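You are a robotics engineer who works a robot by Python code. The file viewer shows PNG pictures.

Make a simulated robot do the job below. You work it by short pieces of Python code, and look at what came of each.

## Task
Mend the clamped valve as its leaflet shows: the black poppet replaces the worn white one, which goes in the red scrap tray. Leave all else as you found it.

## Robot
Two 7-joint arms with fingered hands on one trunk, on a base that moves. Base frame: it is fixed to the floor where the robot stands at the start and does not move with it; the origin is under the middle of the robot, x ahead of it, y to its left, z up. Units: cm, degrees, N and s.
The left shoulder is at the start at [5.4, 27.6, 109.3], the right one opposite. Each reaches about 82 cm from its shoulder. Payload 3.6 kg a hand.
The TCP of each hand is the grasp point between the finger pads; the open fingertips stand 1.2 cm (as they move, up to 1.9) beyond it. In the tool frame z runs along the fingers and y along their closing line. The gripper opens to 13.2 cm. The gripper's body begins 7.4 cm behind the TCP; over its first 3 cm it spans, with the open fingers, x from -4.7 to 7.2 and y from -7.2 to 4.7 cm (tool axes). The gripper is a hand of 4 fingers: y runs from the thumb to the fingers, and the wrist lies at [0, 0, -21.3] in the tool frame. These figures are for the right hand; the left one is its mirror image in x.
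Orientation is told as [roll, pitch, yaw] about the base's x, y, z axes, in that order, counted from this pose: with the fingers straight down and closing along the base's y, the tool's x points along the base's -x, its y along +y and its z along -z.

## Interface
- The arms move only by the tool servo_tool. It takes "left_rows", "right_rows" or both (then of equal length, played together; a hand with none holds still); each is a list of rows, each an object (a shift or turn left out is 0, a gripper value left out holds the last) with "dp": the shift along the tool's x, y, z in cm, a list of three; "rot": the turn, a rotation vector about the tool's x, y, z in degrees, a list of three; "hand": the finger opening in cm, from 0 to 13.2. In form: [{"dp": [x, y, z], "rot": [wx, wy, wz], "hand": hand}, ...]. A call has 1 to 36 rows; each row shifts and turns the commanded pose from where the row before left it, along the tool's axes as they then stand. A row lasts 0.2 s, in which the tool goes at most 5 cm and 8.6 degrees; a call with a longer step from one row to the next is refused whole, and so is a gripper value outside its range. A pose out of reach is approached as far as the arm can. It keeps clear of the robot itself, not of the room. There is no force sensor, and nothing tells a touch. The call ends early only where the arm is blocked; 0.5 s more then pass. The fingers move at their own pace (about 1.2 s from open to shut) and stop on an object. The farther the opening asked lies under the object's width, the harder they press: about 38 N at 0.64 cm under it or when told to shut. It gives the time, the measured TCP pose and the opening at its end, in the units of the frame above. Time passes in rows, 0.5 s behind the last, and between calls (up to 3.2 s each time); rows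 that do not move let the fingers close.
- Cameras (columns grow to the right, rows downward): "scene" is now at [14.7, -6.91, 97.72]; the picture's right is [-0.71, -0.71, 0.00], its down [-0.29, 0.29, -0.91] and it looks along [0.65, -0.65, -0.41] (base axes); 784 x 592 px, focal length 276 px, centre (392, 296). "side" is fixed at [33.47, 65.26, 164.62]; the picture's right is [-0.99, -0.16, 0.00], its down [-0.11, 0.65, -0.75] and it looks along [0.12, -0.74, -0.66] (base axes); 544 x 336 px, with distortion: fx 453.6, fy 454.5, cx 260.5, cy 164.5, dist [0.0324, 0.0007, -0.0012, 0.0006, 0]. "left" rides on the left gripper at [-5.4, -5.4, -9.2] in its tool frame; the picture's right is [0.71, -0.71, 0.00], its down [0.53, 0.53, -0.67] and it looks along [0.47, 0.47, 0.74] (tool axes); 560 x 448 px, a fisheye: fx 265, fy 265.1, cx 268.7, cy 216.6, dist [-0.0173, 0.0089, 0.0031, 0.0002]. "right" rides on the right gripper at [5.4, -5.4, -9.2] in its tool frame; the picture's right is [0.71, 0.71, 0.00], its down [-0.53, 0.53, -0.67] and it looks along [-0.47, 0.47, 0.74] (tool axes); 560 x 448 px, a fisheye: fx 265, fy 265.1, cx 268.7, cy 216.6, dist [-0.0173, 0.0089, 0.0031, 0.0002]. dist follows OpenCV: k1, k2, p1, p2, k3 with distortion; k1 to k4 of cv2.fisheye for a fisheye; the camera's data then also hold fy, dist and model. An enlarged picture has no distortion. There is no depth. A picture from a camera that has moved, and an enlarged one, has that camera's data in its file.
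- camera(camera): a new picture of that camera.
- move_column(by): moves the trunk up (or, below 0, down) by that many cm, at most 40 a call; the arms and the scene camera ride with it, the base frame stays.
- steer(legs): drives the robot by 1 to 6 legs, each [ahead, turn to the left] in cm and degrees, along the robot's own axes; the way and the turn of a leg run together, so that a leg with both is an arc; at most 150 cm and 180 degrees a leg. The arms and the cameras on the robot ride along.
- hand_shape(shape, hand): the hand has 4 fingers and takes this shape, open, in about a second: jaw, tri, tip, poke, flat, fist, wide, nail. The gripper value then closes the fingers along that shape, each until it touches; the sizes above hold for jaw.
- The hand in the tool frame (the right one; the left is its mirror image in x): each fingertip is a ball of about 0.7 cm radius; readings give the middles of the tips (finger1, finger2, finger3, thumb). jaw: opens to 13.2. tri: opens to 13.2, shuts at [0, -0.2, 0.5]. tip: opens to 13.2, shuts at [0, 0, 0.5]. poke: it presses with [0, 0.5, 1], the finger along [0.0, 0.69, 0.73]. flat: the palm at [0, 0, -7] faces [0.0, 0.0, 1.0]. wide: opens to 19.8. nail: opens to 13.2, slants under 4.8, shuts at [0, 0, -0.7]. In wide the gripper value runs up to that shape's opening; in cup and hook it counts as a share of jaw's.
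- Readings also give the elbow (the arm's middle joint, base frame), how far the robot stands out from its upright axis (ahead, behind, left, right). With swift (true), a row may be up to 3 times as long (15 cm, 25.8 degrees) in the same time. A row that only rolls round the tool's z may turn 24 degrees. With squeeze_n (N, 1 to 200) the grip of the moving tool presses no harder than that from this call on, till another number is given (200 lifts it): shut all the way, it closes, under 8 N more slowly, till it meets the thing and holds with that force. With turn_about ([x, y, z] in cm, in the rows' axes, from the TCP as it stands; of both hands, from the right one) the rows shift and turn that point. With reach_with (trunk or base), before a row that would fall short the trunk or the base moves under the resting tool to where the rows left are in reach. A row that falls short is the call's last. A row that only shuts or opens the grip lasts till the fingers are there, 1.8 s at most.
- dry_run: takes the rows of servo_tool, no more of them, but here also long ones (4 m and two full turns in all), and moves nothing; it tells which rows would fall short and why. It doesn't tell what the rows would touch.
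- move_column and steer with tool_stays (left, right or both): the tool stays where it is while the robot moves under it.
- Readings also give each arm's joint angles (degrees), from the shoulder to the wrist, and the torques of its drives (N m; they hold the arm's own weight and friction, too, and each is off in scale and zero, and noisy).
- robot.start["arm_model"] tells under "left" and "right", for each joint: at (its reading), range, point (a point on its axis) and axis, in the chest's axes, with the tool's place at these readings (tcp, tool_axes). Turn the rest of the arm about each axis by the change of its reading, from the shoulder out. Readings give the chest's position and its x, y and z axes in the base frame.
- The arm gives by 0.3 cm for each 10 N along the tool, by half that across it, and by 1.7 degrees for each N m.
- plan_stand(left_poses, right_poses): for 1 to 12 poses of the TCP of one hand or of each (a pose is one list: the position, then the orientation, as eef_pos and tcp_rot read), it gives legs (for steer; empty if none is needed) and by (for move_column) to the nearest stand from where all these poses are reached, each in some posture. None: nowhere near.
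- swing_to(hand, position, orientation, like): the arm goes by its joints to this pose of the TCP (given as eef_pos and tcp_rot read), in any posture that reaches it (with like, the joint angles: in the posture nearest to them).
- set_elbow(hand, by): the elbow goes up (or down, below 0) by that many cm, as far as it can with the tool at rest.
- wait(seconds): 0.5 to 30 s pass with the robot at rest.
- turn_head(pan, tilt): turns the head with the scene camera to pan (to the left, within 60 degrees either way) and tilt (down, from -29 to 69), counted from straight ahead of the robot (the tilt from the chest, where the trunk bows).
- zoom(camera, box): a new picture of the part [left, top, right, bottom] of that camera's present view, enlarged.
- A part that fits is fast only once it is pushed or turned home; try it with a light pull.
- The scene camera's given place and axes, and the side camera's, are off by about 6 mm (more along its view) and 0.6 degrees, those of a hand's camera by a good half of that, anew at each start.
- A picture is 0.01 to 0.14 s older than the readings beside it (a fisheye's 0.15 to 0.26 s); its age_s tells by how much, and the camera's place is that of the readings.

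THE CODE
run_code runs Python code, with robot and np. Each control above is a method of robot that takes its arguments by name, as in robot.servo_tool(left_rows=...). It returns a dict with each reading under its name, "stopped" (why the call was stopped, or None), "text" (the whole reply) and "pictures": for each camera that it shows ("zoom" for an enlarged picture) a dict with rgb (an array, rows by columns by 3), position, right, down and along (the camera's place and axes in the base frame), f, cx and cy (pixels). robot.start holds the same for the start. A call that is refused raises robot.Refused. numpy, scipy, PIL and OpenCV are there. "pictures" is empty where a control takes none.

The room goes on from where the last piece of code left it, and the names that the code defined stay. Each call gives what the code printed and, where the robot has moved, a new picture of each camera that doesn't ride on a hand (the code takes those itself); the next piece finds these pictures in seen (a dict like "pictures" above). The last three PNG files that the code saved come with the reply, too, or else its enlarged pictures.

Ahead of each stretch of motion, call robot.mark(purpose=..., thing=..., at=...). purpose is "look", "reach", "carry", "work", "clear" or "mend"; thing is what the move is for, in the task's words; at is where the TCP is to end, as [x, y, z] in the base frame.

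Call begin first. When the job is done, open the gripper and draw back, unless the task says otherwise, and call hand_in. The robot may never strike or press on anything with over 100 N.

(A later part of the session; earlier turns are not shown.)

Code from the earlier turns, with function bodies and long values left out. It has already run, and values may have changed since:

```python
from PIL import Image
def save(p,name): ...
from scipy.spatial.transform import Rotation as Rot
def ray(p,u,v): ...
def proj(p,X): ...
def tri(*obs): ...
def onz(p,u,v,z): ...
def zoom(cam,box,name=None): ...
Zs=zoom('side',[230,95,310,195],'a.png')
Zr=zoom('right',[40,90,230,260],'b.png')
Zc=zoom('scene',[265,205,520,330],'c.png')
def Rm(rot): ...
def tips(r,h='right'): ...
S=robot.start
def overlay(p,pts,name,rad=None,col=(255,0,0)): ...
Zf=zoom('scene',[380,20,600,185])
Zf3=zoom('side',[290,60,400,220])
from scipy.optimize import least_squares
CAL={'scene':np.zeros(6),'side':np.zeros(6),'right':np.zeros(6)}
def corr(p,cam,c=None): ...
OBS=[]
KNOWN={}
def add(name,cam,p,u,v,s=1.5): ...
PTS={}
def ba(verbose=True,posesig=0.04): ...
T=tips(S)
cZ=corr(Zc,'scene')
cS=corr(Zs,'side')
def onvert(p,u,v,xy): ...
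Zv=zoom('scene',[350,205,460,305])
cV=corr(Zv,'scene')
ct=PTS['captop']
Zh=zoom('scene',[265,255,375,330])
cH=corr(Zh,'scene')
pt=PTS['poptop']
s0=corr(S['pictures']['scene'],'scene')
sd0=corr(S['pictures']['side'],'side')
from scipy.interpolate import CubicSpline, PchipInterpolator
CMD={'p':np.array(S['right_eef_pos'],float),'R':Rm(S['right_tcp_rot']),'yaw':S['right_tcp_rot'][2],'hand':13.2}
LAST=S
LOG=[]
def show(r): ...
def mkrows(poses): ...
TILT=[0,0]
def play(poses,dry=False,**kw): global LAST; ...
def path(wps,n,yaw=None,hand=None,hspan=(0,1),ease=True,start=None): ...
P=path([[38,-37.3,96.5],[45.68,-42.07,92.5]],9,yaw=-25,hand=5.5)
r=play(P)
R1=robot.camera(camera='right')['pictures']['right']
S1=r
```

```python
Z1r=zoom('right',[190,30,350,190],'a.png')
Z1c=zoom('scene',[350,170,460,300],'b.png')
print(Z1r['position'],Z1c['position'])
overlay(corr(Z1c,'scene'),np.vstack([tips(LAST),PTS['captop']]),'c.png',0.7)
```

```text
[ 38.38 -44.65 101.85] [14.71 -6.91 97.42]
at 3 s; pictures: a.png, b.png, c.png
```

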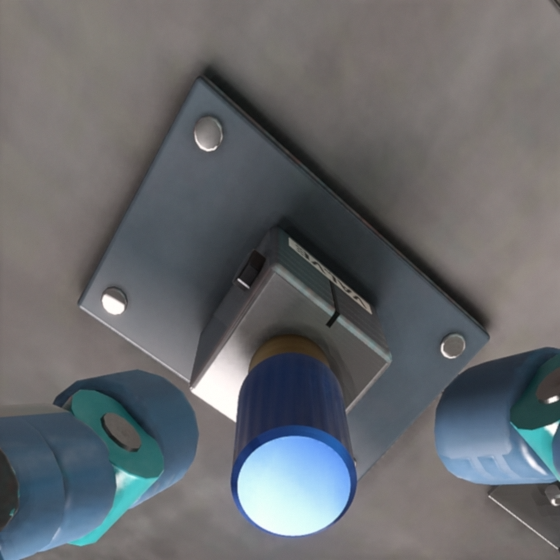

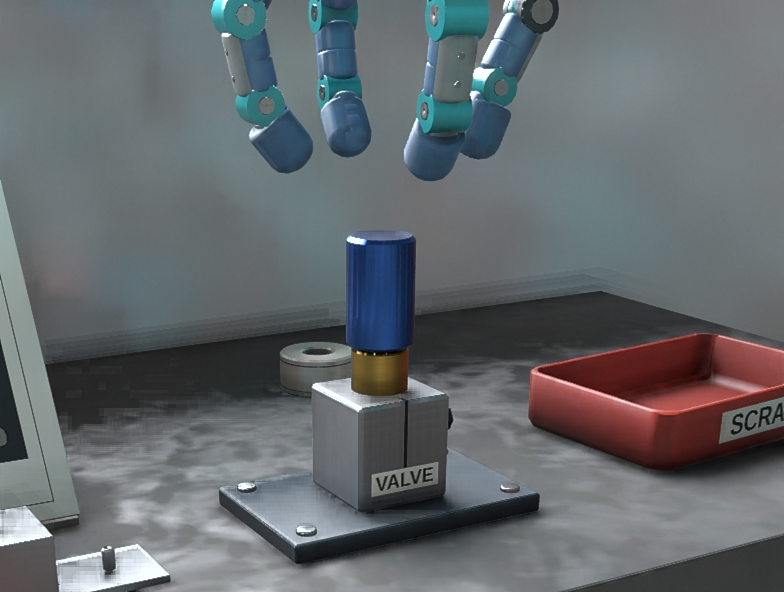

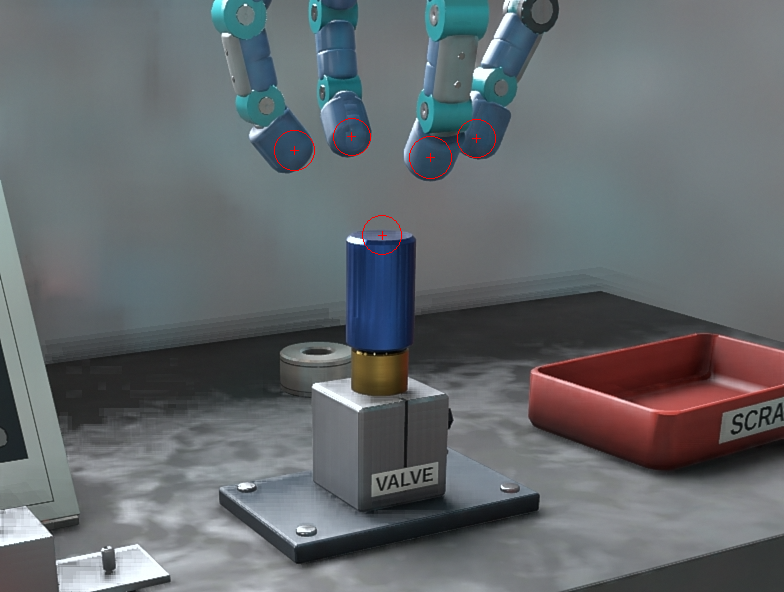

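```python
add('captop','right',Z1r,293.5,485,1.5);add('scr_fr','right',Z1r,208,132);add('scr_br','right',Z1r,114,301);add('scr_fl','right',Z1r,453,346)
add('scr_br','right',Zr,212.5,192);add('scr_fl','scene',Zc,372,358)
add('captop','scene',Z1c,381,235.5);add('scr_bl','scene',Z1c,247,485);add('scr_fl','scene',Z1c,306,528.5);add('scr_fr','scene',Z1c,510,485);add('pegtop','scene',Z1c,109,548);add('washer','scene',Z1c,317,351)
add('pl_fr','right',Z1r,201,77);add('pl_fr','scene',Z1c,539,494);add('pl_fl','right',Z1r,488,338);add('pl_fl','scene',Z1c,297,546)
add('pl_br','right',Z1r,79,305);add('pl_br','right',Zr,194,184);add('pl_fr','right',Zr,268,122)
add('hp_b','right',Z1r,487,494);add('hp_b','scene',Z1c,138,545);add('hp_f','scene',Z1c,170,575)
T=tips(LAST)
for i,(u,v) in enumerate([(428,158),(291,151),(350,136),(478,139)]):
    KNOWN['h1_t%d'%i]=(T[i],0.08);add('h1_t%d'%i,'scene',Z1c,u,v,2)
ba()
```

```text
scene [ 0.87  0.64  0.16 -0.44  0.33  0.31] sd [0.15 0.17 0.18 0.2  0.2  0.3 ]
side [ 0.01  0.01  0.56  0.07 -0.05 -0.03] sd [0.51 0.48 0.67 0.22 0.24 0.34]
right [-0.4   0.16  0.25  0.05 -0.25 -0.02] sd [0.17 0.12 0.13 0.26 0.24 0.18]
captop [ 45.63 -42.07  89.06] sd [0.13 0.15 0.08] res [('si', 0.03), ('ri', 0.05), ('sc', 0.04), ('ri', 0.02), ('sc', 0.03)]
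h1_t0 [ 42.37 -40.74  92.09] sd [0.07 0.07 0.06] res [('sc', 0.02)]
h1_t1 [ 47.09 -39.    92.11] sd [0.07 0.07 0.06] res [('sc', 0.03)]
h1_t2 [ 48.75 -43.65  92.17] sd [0.07 0.07 0.07] res [('sc', 0.02)]
h1_t3 [ 44.11 -45.43  92.26] sd [0.07 0.08 0.06] res [('sc', 0.06)]
hole [ 50.3  -23.33  80.95] sd [0.23 0.17 0.17] res [('si', 0.03), ('ri', 0.04), ('sc', 0.01)]
hp_b [ 49.05 -32.76  78.63] sd [0.18 0.16 0.13] res [('si', 0.05), ('ri', 0.1), ('sc', 0.04), ('ri', 0.03), ('sc', 0.01)]
hp_f [ 46.09 -31.87  78.63] sd [0.22 0.19 0.15] res [('ri', 0.02), ('sc', 0.03), ('sc', 0.01)]
pegtop [ 48.08 -30.79  79.38] sd [0.21 0.18 0.15] res [('si', 0.03), ('ri', 0.02), ('sc', 0.03), ('sc', 0.02)]
pl_br [ 47.5  -48.24  78.89] sd [0.18 0.16 0.28] res [('ri', 0.01), ('ri', 0.02)]
pl_fl [ 43.98 -35.98  79.11] sd [0.15 0.16 0.12] res [('ri', 0.01), ('sc', 0.01)]
pl_fr [ 40.86 -46.22  79.14] sd [0.13 0.15 0.12] res [('ri', 0.01), ('sc', 0.02), ('ri', 0.04)]
poptop [ 49.26 -26.67  82.59] sd [0.22 0.17 0.15] res [('si', 0.04), ('ri', 0.03), ('sc', 0.02)]
s_t0 [ 20.79 -30.98  98.2 ] sd [0.08 0.1  0.08] res [('sc', 0.02), ('si', 0.11)]
s_t1 [ 28.16 -23.77  98.15] sd [0.09 0.09 0.08] res [('sc', 0.02), ('si', 0.09)]
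s_t2 [ 35.34 -30.96  98.19] sd [0.09 0.09 0.08] res [('sc', 0.05)]
s_t3 [ 28.1  -38.28  98.22] sd [0.08 0.1  0.08] res [('sc', 0.03)]
scr_bl [ 49.29 -38.34  79.41] sd [0.24 0.24 0.16] res [('si', 0.01), ('sc', 0.06), ('sc', 0.04)]
scr_br [ 46.86 -47.2   79.34] sd [0.17 0.16 0.27] res [('ri', 0.0), ('ri', 0.0)]
scr_fl [ 44.52 -36.96  79.34] sd [0.15 0.16 0.11] res [('ri', 0.01), ('sc', 0.01), ('sc', 0.01)]
scr_fr [ 41.88 -45.71  79.34] sd [0.13 0.15 0.11] res [('ri', 0.03), ('sc', 0.07), ('ri', 0.03), ('sc', 0.04)]
washer [ 59.42 -52.41  80.42] sd [0.26 0.25 0.16] res [('si', 0.05), ('ri', 0.03), ('sc', 0.06), ('sc', 0.04)]
at 3 s; pictures: none, as the robot has not moved
```

```python
robot.mark(purpose='reach',thing='blue cap of the valve',at=[45.63,-42.07,87.6])
P=path([[45.72,-41.97,87.45]],6,yaw=-40,hand=3.6)
r=play(P)
Z2r=zoom('right',[190,60,350,260],'a.png')
Z2c=zoom('scene',[350,190,460,300],'b.png');S2=r
```

```text
t 4.6 stopped None pos [45.57, -41.99, 87.45] rot [-0.1, 0.1, -39.6] open 3.52
 tips [[2.43, -0.02, 0.5], [-0.07, 2.45, 0.52], [-2.38, 0.02, 0.48], [-0.06, -2.49, 0.47]]
 q [53.8, 77.6, -42.2, 100.4, -91.8, 95.4, 163.3] tau [13.92, 7.15, 3.55, 0.42, 0.04, 0.17, -0.01] elbow [20.17, -55.37, 106.28] chest [1.39, -0.08, 106.99]
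 cmd [ 45.72 -41.97  87.45] -40.0 base [0.47, -0.19, -0.1]
at 5 s; pictures: scene, side, a.png, b.png
```

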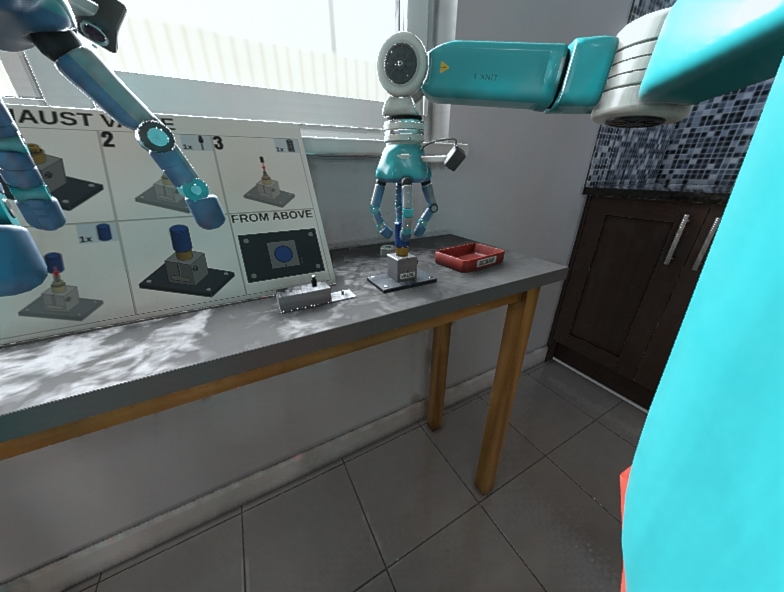

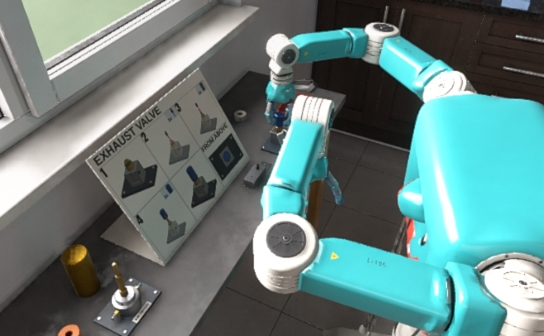

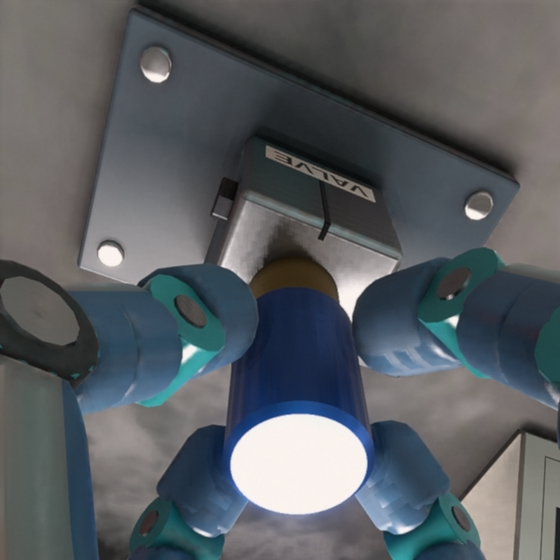

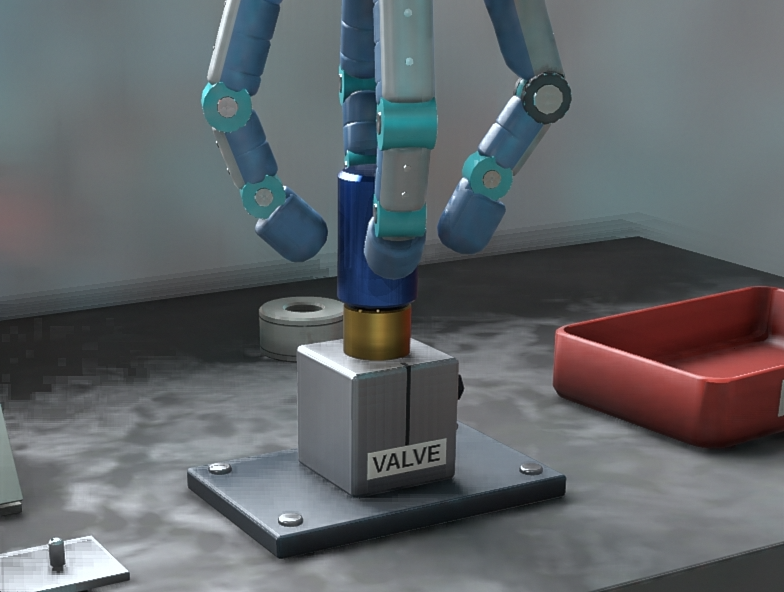

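```python
c=CMD['p']+np.array([0.18,-0.02,0])
r=play([(c,-40,3.2),(c,-40,0.0),(c,-40,0.0)],squeeze_n=30)
def ctr(r):
    t=np.array(r['right_fingertips']);c=np.array([(t[0,0]+t[2,0])/2,(t[1,1]+t[3,1])/2,t[:,2].mean()])
    return c,np.array(r['right_eef_pos'])+Rm(r['right_tcp_rot'])@c,(t[0,0]-t[2,0]-1.4,t[1,1]-t[3,1]-1.4)
print(ctr(r))
Z3r=zoom('right',[190,60,350,260],'a.png')
Z3c=zoom('scene',[350,190,460,300],'b.png');S3=r
```

```text
t 6.2 stopped None pos [45.96, -42.14, 87.35] rot [-0.2, 0.1, -39.5] open 2.98
 tips [[1.52, 0.0, 0.15], [0.06, 1.42, 0.16], [-1.63, 0.03, 0.3], [-0.04, -1.78, 0.28]]
 q [54.0, 77.1, -42.3, 99.7, -92.1, 95.5, 162.7] tau [17.6, 7.02, 4.49, 0.2, 0.34, 0.08, 0.2] elbow [20.17, -55.54, 106.07] chest [1.43, -0.11, 106.98]
 cmd [ 45.9  -41.99  87.45] -40 base [0.47, -0.19, -0.1]
(array([-0.05, -0.18,  0.22]), array([ 45.89, -42.31,  87.13]), (np.float64(1.75), np.float64(1.8000000000000003)))
at 6 s; pictures: scene, side, a.png, b.png
```

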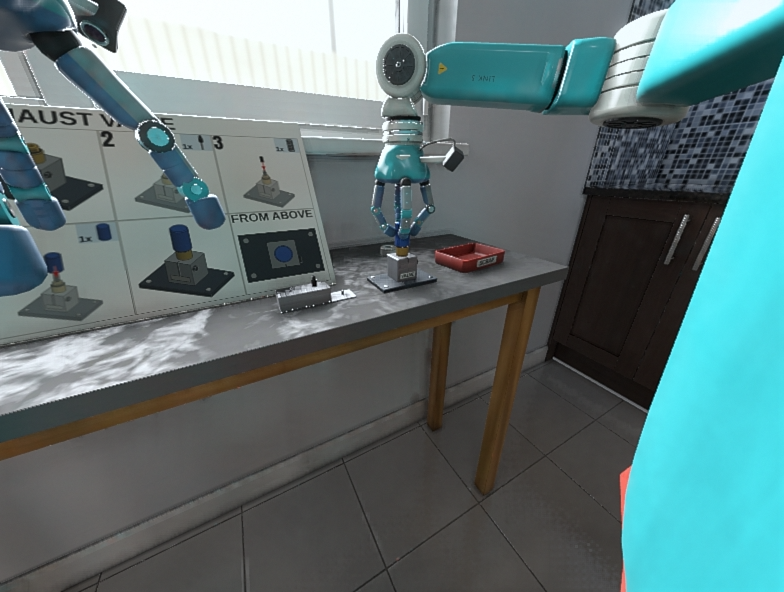

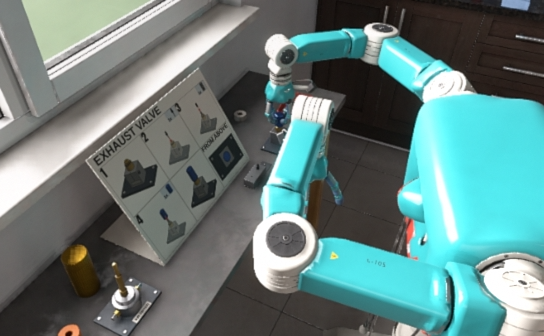

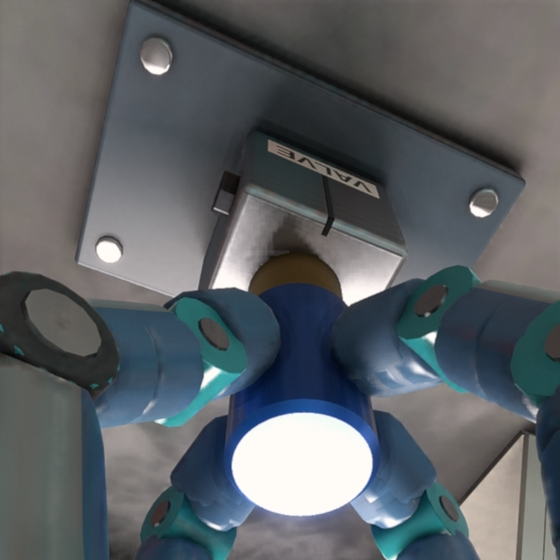

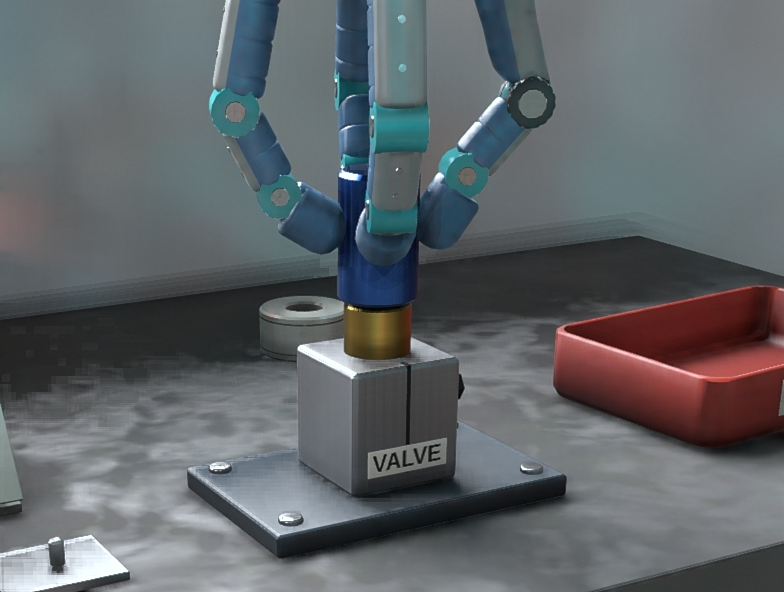

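```python
robot.mark(purpose='work',thing='blue cap of the valve (unscrew)',at=[45.8,-42.1,87.5])
c=CMD['p'].copy()
ys=-40+np.cumsum([6,12,18,22,22,20,12])
r=play([(c,y,None) for y in ys])
print(ctr(r))
Z4r=zoom('right',[190,60,350,260],'a.png')
Z4c=zoom('scene',[350,190,460,300],'b.png');S4=r
```

```text
t 8.0 stopped None pos [45.77, -42.31, 87.5] rot [0.1, 0.1, 72.1] open 2.99
 tips [[1.52, 0.0, 0.15], [0.06, 1.42, 0.16], [-1.63, 0.03, 0.3], [-0.04, -1.78, 0.28]]
 q [54.4, 77.7, -43.1, 99.9, -91.8, 95.0, 51.2] tau [18.19, 5.63, 5.05, 1.35, 0.97, -1.0, -0.01] elbow [20.42, -55.02, 106.42] chest [1.51, -0.22, 107.06]
 cmd [ 45.9  -41.99  87.45] 72 base [0.47, -0.19, -0.1]
(array([-0.05, -0.18,  0.22]), array([ 45.96, -42.31,  87.28]), (np.float64(1.75), np.float64(1.8000000000000003)))
at 8 s; pictures: scene, side, a.png, b.png
```

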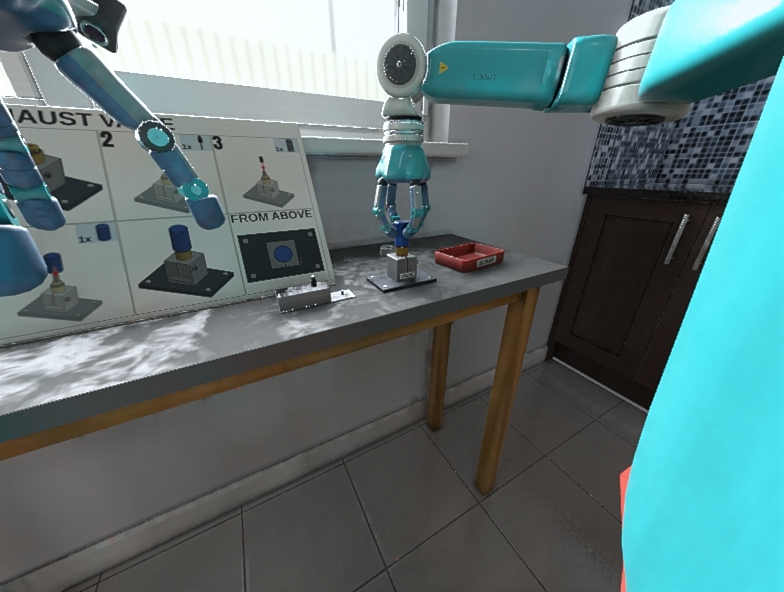

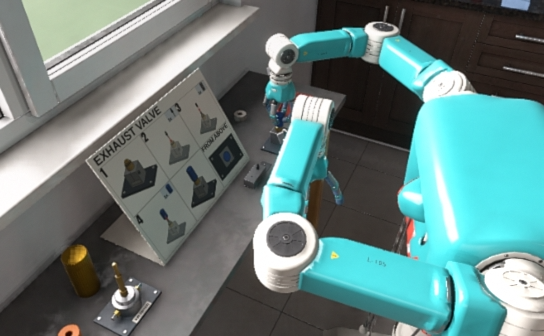

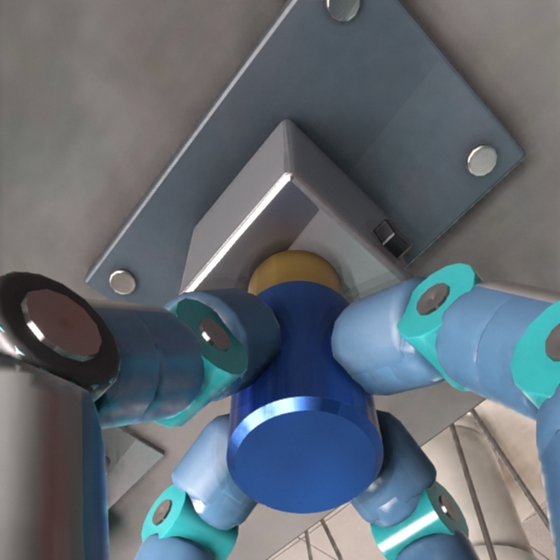

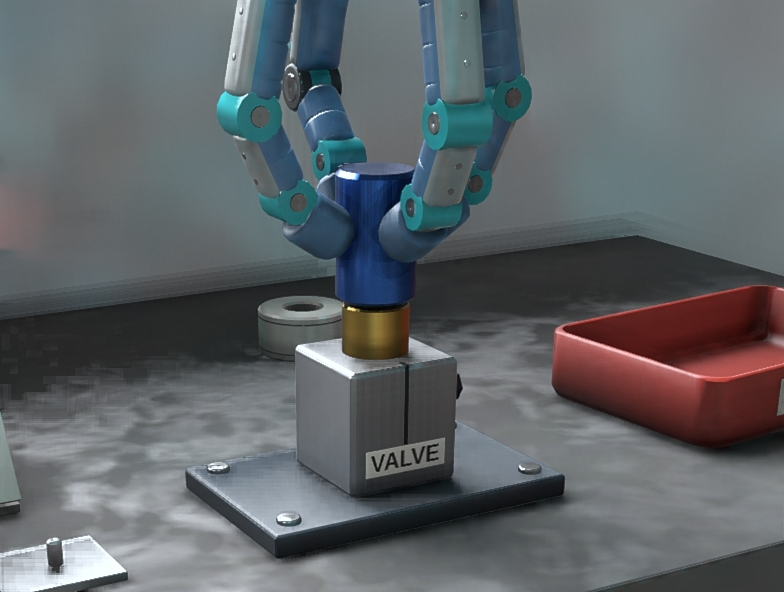

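```python
G4=zoom('scene',[380,215,425,260])
AX=np.array([45.83,-42.18]);cc=np.array([-0.05,-0.18,0])
def onaxis(yaw,z,cc=cc,AX=None):
    AX=globals()['AX'] if AX is None else AX
    return np.r_[AX-(Rm([0,0,yaw])@cc)[:2],z]
ys=72+np.cumsum([12,20,22,22,20,12])
try:
    r=play([(onaxis(y,87.5+0.01*i),y,None) for i,y in enumerate(ys)])
except robot.Refused as e:
    print('refused',e)
print(ctr(LAST))
Z5r=zoom('right',[190,60,350,260],'a.png')
Z5c=zoom('scene',[350,190,460,300],'b.png');S5=LAST
G5=zoom('scene',[380,215,425,260])
Image.fromarray(np.hstack([G4['rgb'][:,150:640],G5['rgb'][:,150:640]])).save('c.png')
```

```text
refused row 1 steps farther than a row can; nothing moved
(array([-0.05, -0.18,  0.22]), array([ 45.96, -42.31,  87.28]), (np.float64(1.75), np.float64(1.8000000000000003)))
at 8 s; pictures: scene, side, a.png, b.png, c.png
```

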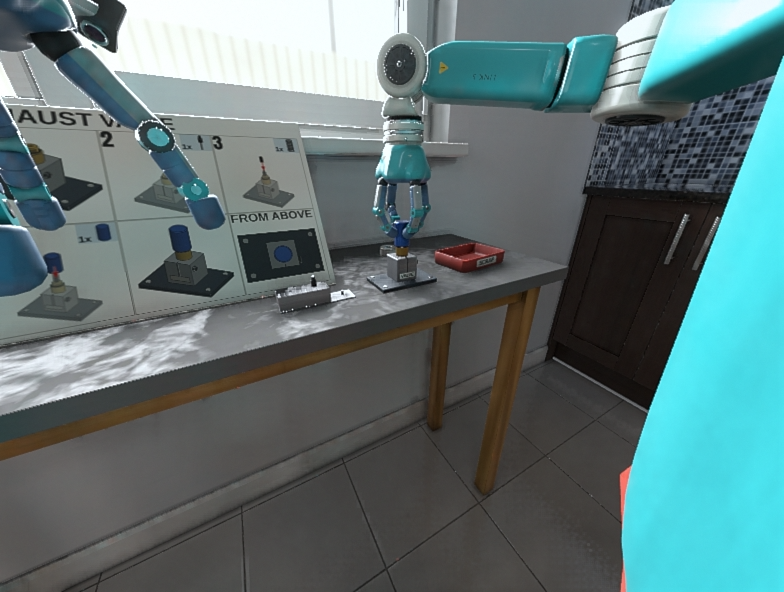

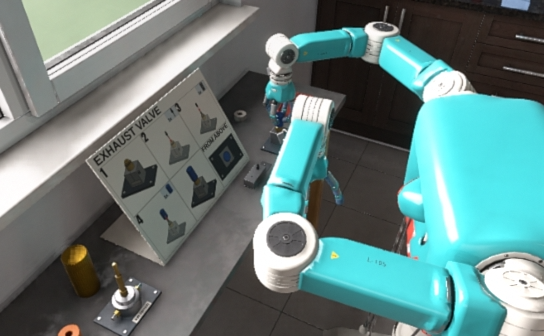

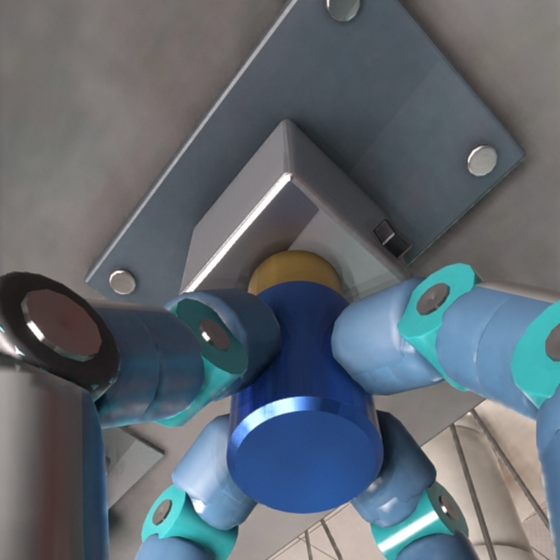

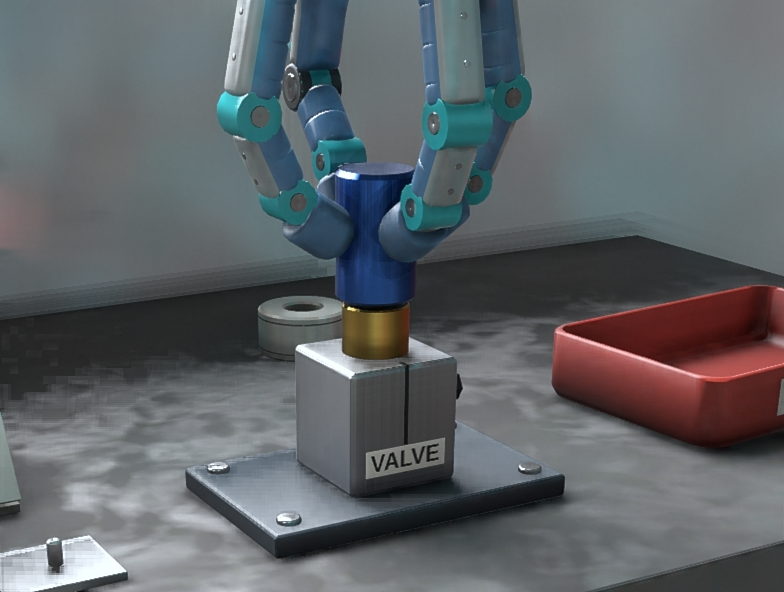

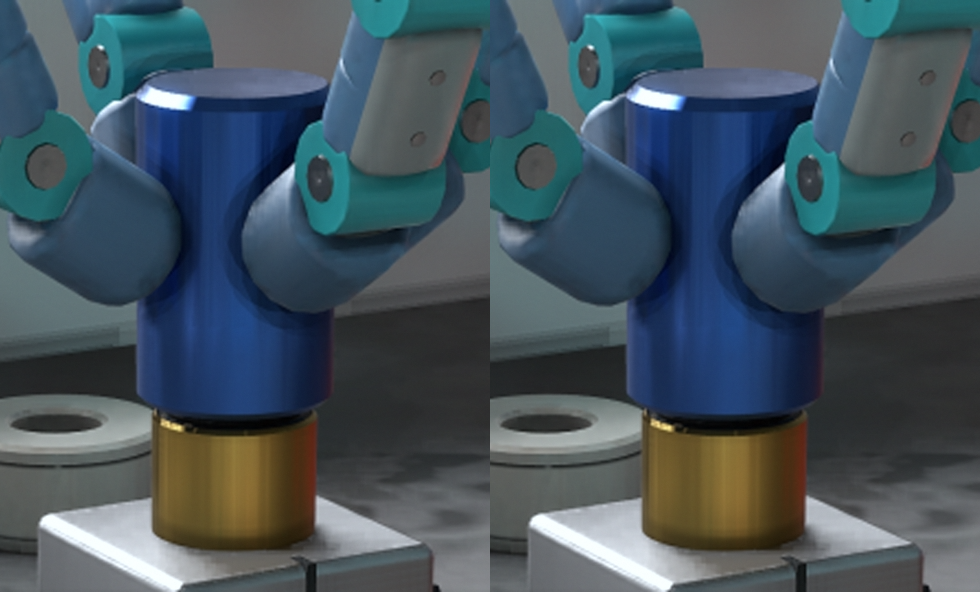

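```python
c=onaxis(125,87.55)
ys=72+np.cumsum([8,18,23,23,22,14])
r=play([(c,y,None) for y in ys])
print(ctr(LAST))
Z5r=zoom('right',[190,60,350,260],'a.png')
Z5c=zoom('scene',[350,190,460,300],'b.png');S5=LAST
G5=zoom('scene',[380,215,425,260])
Image.fromarray(np.hstack([G4['rgb'][:,150:640],G5['rgb'][:,150:640]])).save('c.png')
```

```text
t 9.6 stopped None pos [45.95, -42.41, 87.58] rot [-0.3, 0.2, -179.9] open 2.98
 tips [[1.52, 0.0, 0.15], [0.06, 1.42, 0.16], [-1.63, 0.03, 0.3], [-0.04, -1.78, 0.28]]
 q [55.0, 78.5, -44.5, 99.9, -91.0, 93.4, -57.3] tau [15.29, 7.81, 4.29, 1.27, 1.48, 1.22, -0.01] elbow [20.25, -55.49, 107.24] chest [1.55, -0.03, 107.16]
 cmd [ 45.71 -42.32  87.55] 180 base [0.47, -0.19, -0.1]
(array([-0.05, -0.18,  0.22]), array([ 45.9 , -42.23,  87.36]), (np.float64(1.75), np.float64(1.8000000000000003)))
at 10 s; pictures: scene, side, a.png, b.png, c.png
```

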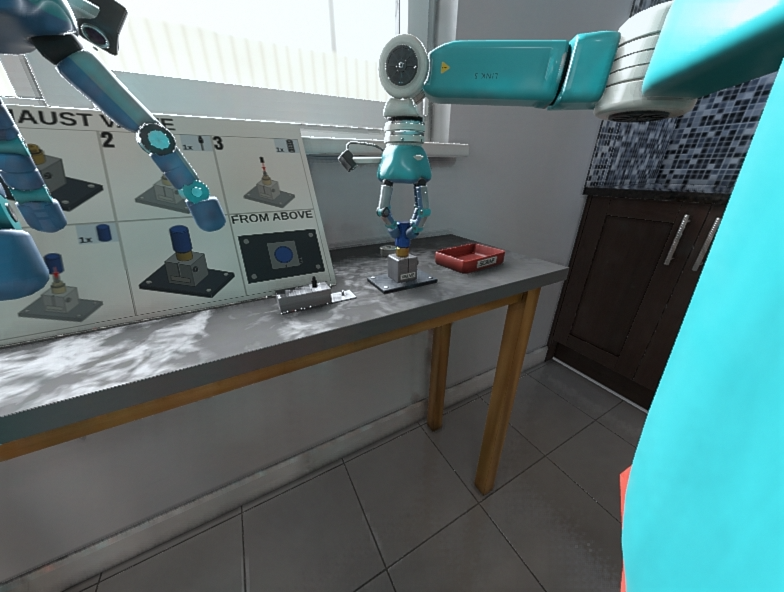

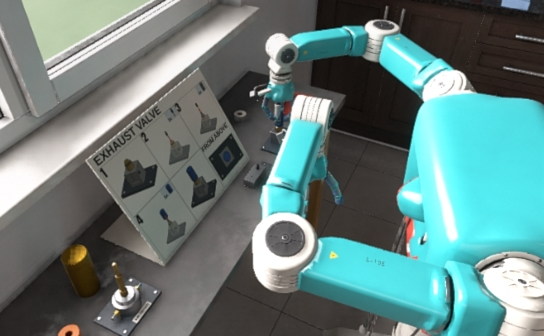

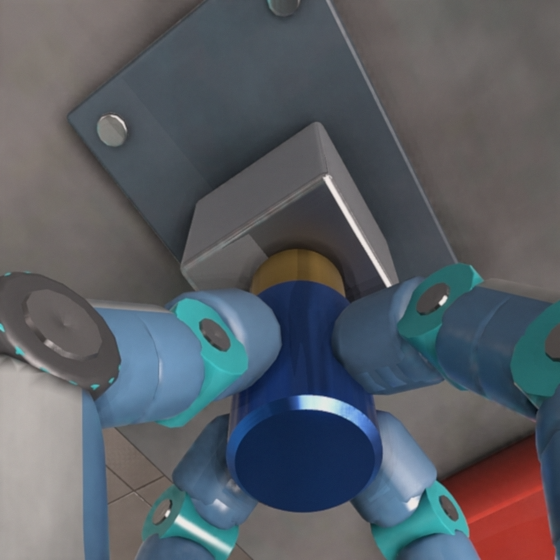

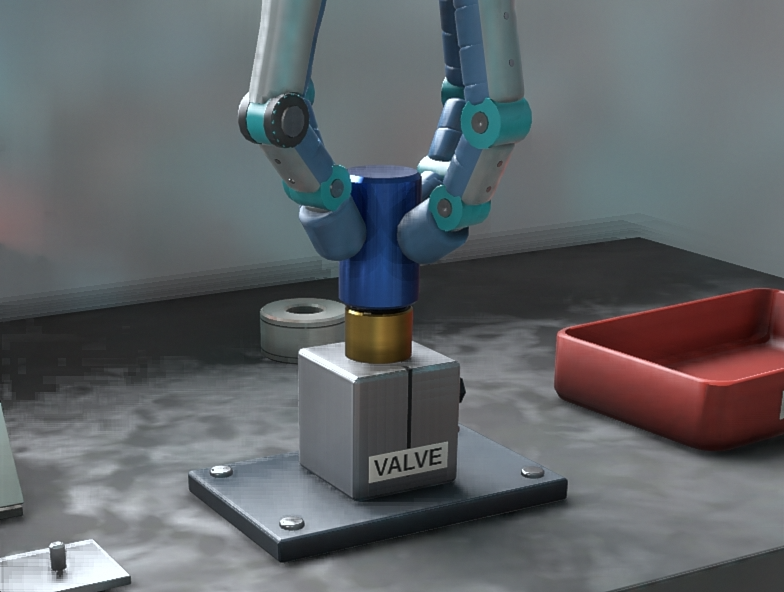

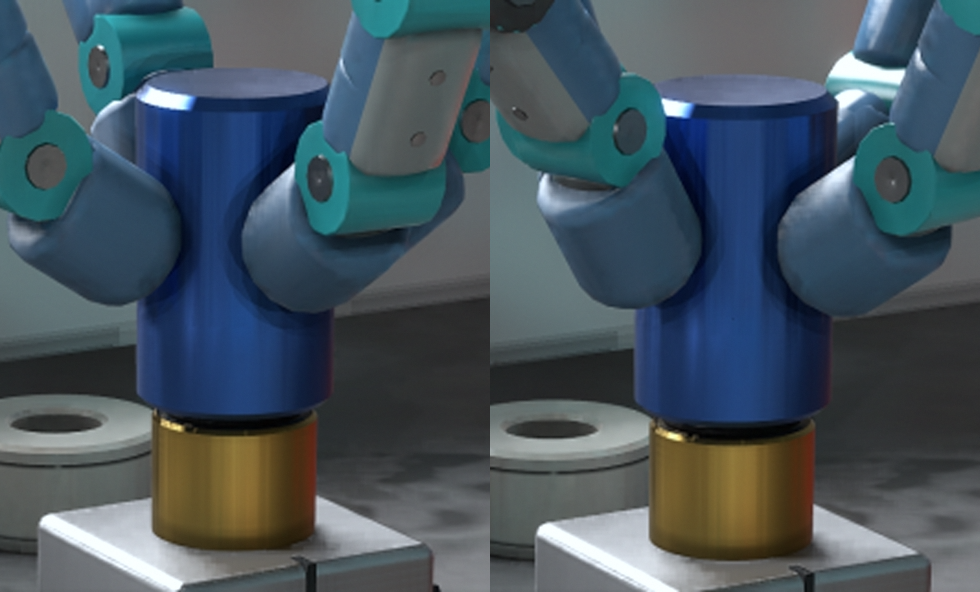

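```python
AM=S['arm_model']['right']
def fk(r):
    q=np.array(r['right_joint angles'])-AM['at'];Rr=np.eye(3);t=np.zeros(3);ax=[];pt=[]
    for i in range(7):
        a=np.array(AM['axis'][i]);p=np.array(AM['point'][i])
        ax.append(Rr@a);pt.append(Rr@p+t)
        Ri=Rot.from_rotvec(a/np.linalg.norm(a)*q[i],degrees=True).as_matrix()
        t=Rr@(p-Ri@p)+t;Rr=Rr@Ri
    tcp=Rr@np.array(AM['tcp'])+t;C=np.array(r['chest axes']).T;o=np.array(r['chest position'])
    return C@tcp+o,np.array(ax)@C.T,np.array(pt)@C.T+o
def force(r,r0):
    tcp,ax,pt=fk(r);J=np.cross(ax,(tcp-pt)/100)
    dt=np.array(r['right_joint torques'])-np.array(r0['right_joint torques'])
    w=np.array([1/1.5,1/1.5,1/.8,1/.8,1/.1,1/.1,0])
    return -np.linalg.lstsq(J*w[:,None],dt*w,rcond=None)[0]  # force on the hand
for r in (S1,S2,S3,S4,S5): print(fk(r)[0],r['right_eef_pos'],force(r,S2))
```

```text
[ 45.44 -42.13  92.86] [45.56, -42.23, 92.69] [ 0.28  0.23 -0.78]
[ 45.49 -42.16  87.74] [45.57, -41.99, 87.45] [-0. -0. -0.]
[ 45.8  -42.19  87.61] [45.96, -42.14, 87.35] [ 0.38 -1.39 -4.61]
[ 45.8  -42.44  87.72] [45.77, -42.31, 87.5] [-2.21 -6.63 -3.97]
[ 45.91 -42.31  87.72] [45.95, -42.41, 87.58] [ 7.83 -2.89 -6.56]
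at 10 s; pictures: none, as the robot has not moved
```

```python
AX=np.array([45.95,-42.25])
c=onaxis(235,87.6)
ys=180+np.cumsum([8,18,23,23,22,14])
r=play([(c,y,None) for y in ys])
print(ctr(LAST),force(LAST,S2))
Z6r=zoom('right',[190,60,350,260],'a.png')
Z6c=zoom('scene',[350,190,460,300],'b.png');S6=LAST
G6=zoom('scene',[380,215,425,260])
Image.fromarray(np.hstack([G5['rgb'][:,150:640],G6['rgb'][:,150:640]])).save('c.png')
```

```text
t 11.2 stopped None pos [45.97, -42.17, 87.47] rot [-0.1, 0.3, -71.6] open 2.99
 tips [[1.52, 0.0, 0.15], [0.06, 1.42, 0.16], [-1.63, 0.03, 0.3], [-0.04, -1.78, 0.28]]
 q [55.8, 77.9, -45.2, 99.3, -91.0, 93.9, -165.4] tau [18.74, 8.94, 5.21, -0.85, -1.19, -0.05, 0.01] elbow [20.04, -55.27, 107.38] chest [1.42, 0.01, 107.12]
 cmd [ 46.13 -42.31  87.6 ] 288 base [0.47, -0.19, -0.1]
(array([-0.05, -0.18,  0.22]), array([ 45.82, -42.28,  87.25]), (np.float64(1.75), np.float64(1.8000000000000003))) [-4.04  4.24 -5.75]
at 11 s; pictures: scene, side, a.png, b.png, c.png
```

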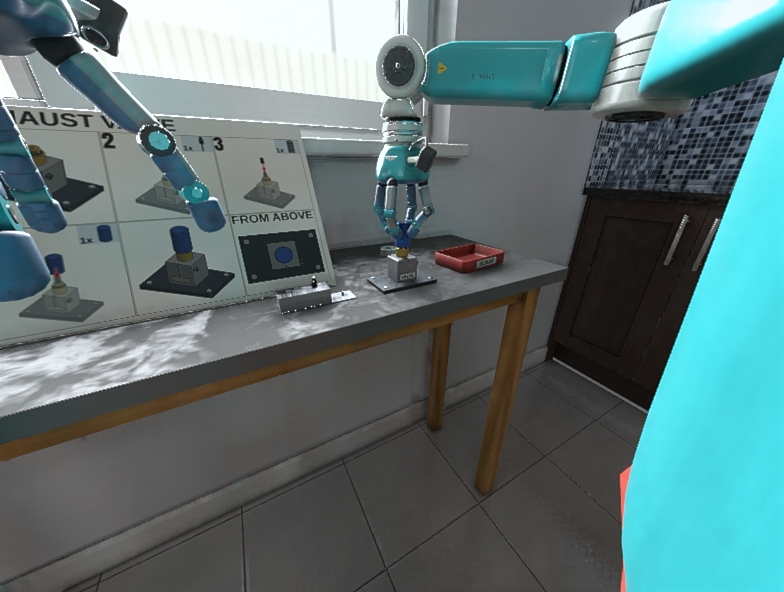

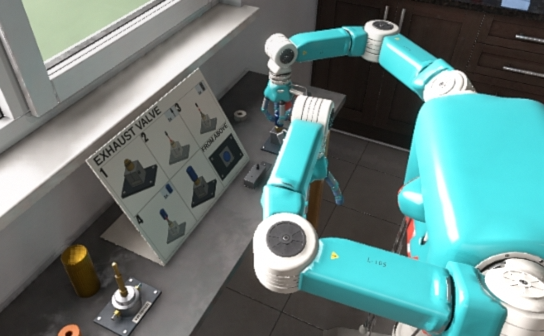

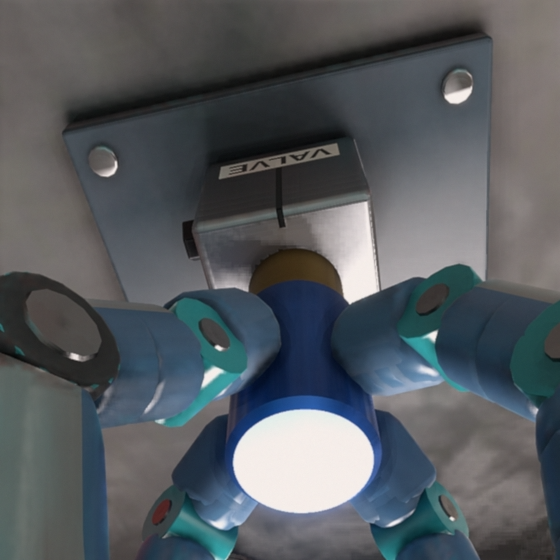

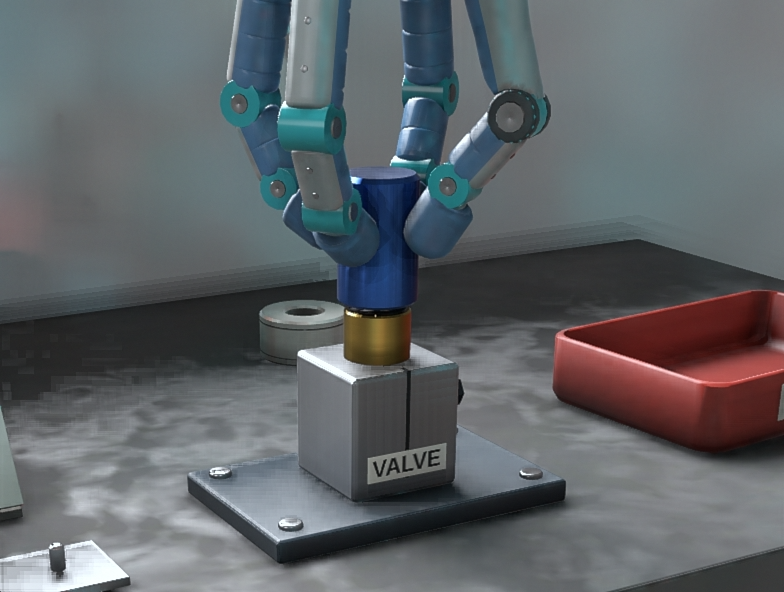

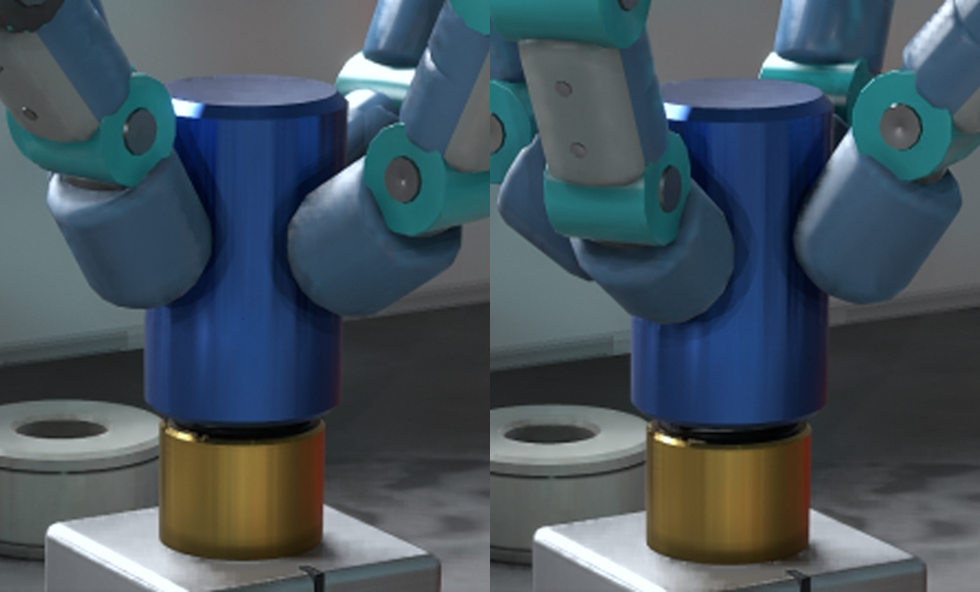

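```python
robot.mark(purpose='work',thing='blue cap of the valve (unscrew, new grip)',at=[45.9,-42.25,87.5])
AX=np.array([45.9,-42.25])
c0=CMD['p'].copy();c=np.r_[AX,87.6]
def roll(c,y0,y1,hand=None,first=8):
    s=np.sign(y1-y0);D=abs(y1-y0)-first
    n=int(np.ceil((D+2*7)/23.5));w=np.ones(n);w[0]=0.75;w[-1]=0.65
    st=w/w.sum()*D
    assert st.max()<24,st
    return [(c,y,hand) for y in y0+s*np.cumsum(np.r_[first,st])]
P=[(c0,288,3.7)]+roll(c,288,-42)+[(c,-42,0.0)]
r=play(P,squeeze_n=15)
print(ctr(LAST),force(LAST,S2));S7=LAST
Z7r=zoom('right',[190,60,350,260],'a.png')
G7=zoom('scene',[380,215,425,260],'b.png')
```

```text
t 17.1 stopped None pos [45.82, -42.24, 87.8] rot [0.0, 0.1, -41.7] open 2.15
 tips [[1.6, -0.02, 0.62], [-0.03, 1.85, 0.27], [-1.69, -0.06, 0.54], [-0.01, -1.55, 0.5]]
 q [54.0, 77.5, -42.6, 99.6, -91.8, 95.1, 164.6] tau [15.06, 6.42, 3.94, 0.26, 0.13, -0.29, 0.03] elbow [20.2, -55.54, 106.74] chest [1.39, 0.02, 107.31]
 cmd [ 45.9  -42.25  87.6 ] -42 base [0.47, -0.19, -0.1]
(array([-0.04,  0.15,  0.48]), array([ 45.95, -42.16,  87.32]), (np.float64(1.8900000000000001), np.float64(2.0000000000000004))) [-1.6  -1.51 -0.41]
at 17 s; pictures: scene, side, a.png, b.png
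```

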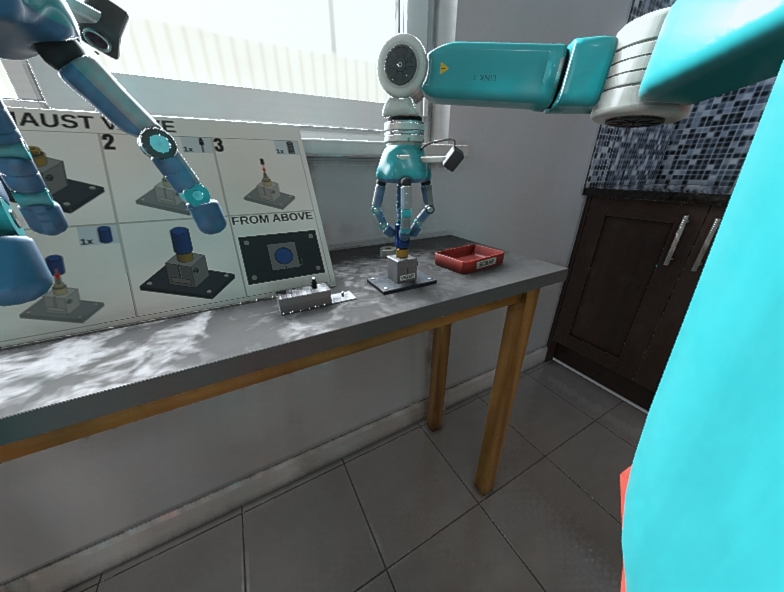

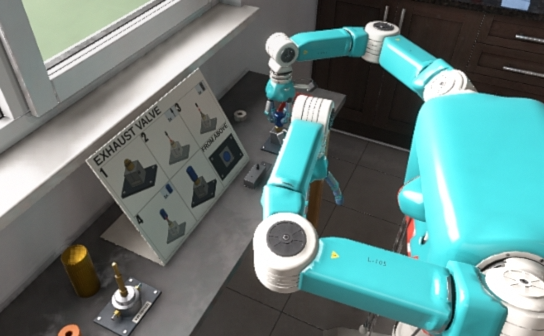

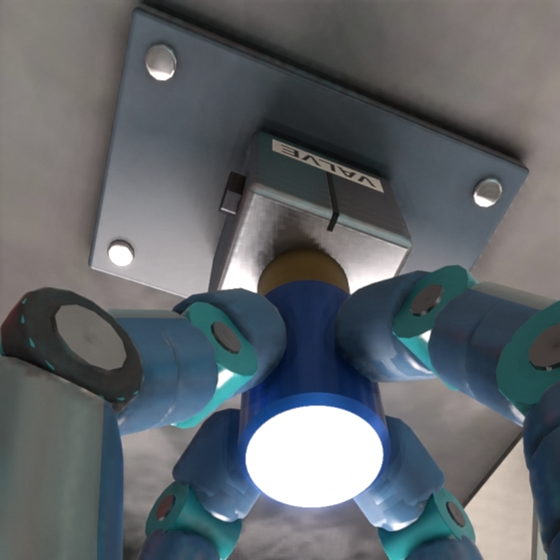

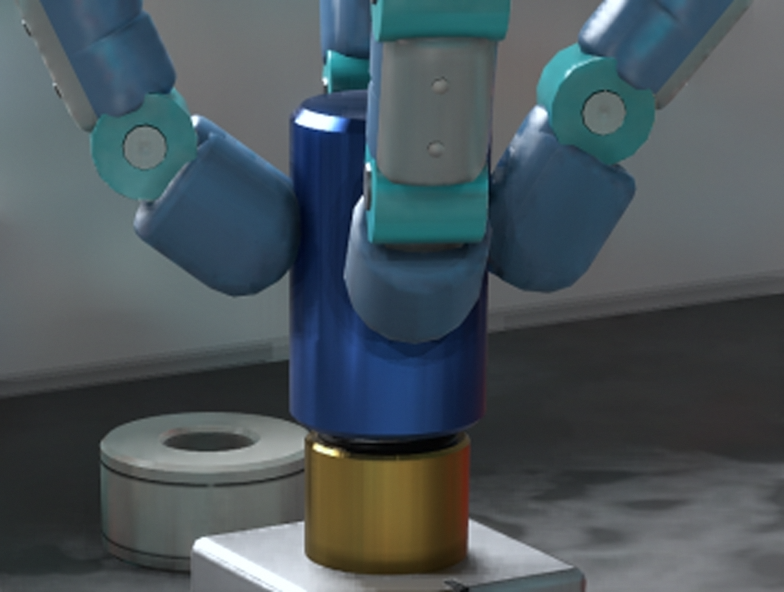

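```python
c=np.r_[AX,87.8]
r=play(roll(c,-42,288))
print(ctr(LAST),force(LAST,S2));S8=LAST
Z8r=zoom('right',[190,60,350,260],'a.png')
G8=zoom('scene',[380,215,425,260],'b.png')
```

```text
t 20.8 stopped None pos [45.86, -42.25, 87.9] rot [-0.1, 0.0, -71.9] open 2.15
 tips [[1.66, -0.01, 0.53], [-0.03, 1.85, 0.27], [-1.69, -0.06, 0.54], [0.03, -1.53, 0.6]]
 q [55.2, 78.1, -44.3, 99.7, -91.1, 94.4, -165.0] tau [16.94, 7.48, 4.41, -0.15, -0.56, -0.2, 0.06] elbow [19.95, -55.42, 106.98] chest [1.39, 0.03, 107.31]
 cmd [ 45.9  -42.25  87.8 ] 288.0 base [0.47, -0.19, -0.1]
(array([-0.02,  0.16,  0.48]), array([ 46.02, -42.21,  87.41]), (np.float64(1.9499999999999997), np.float64(1.98))) [-3.01  1.38 -2.62]
at 21 s; pictures: scene, side, a.png, b.png
```

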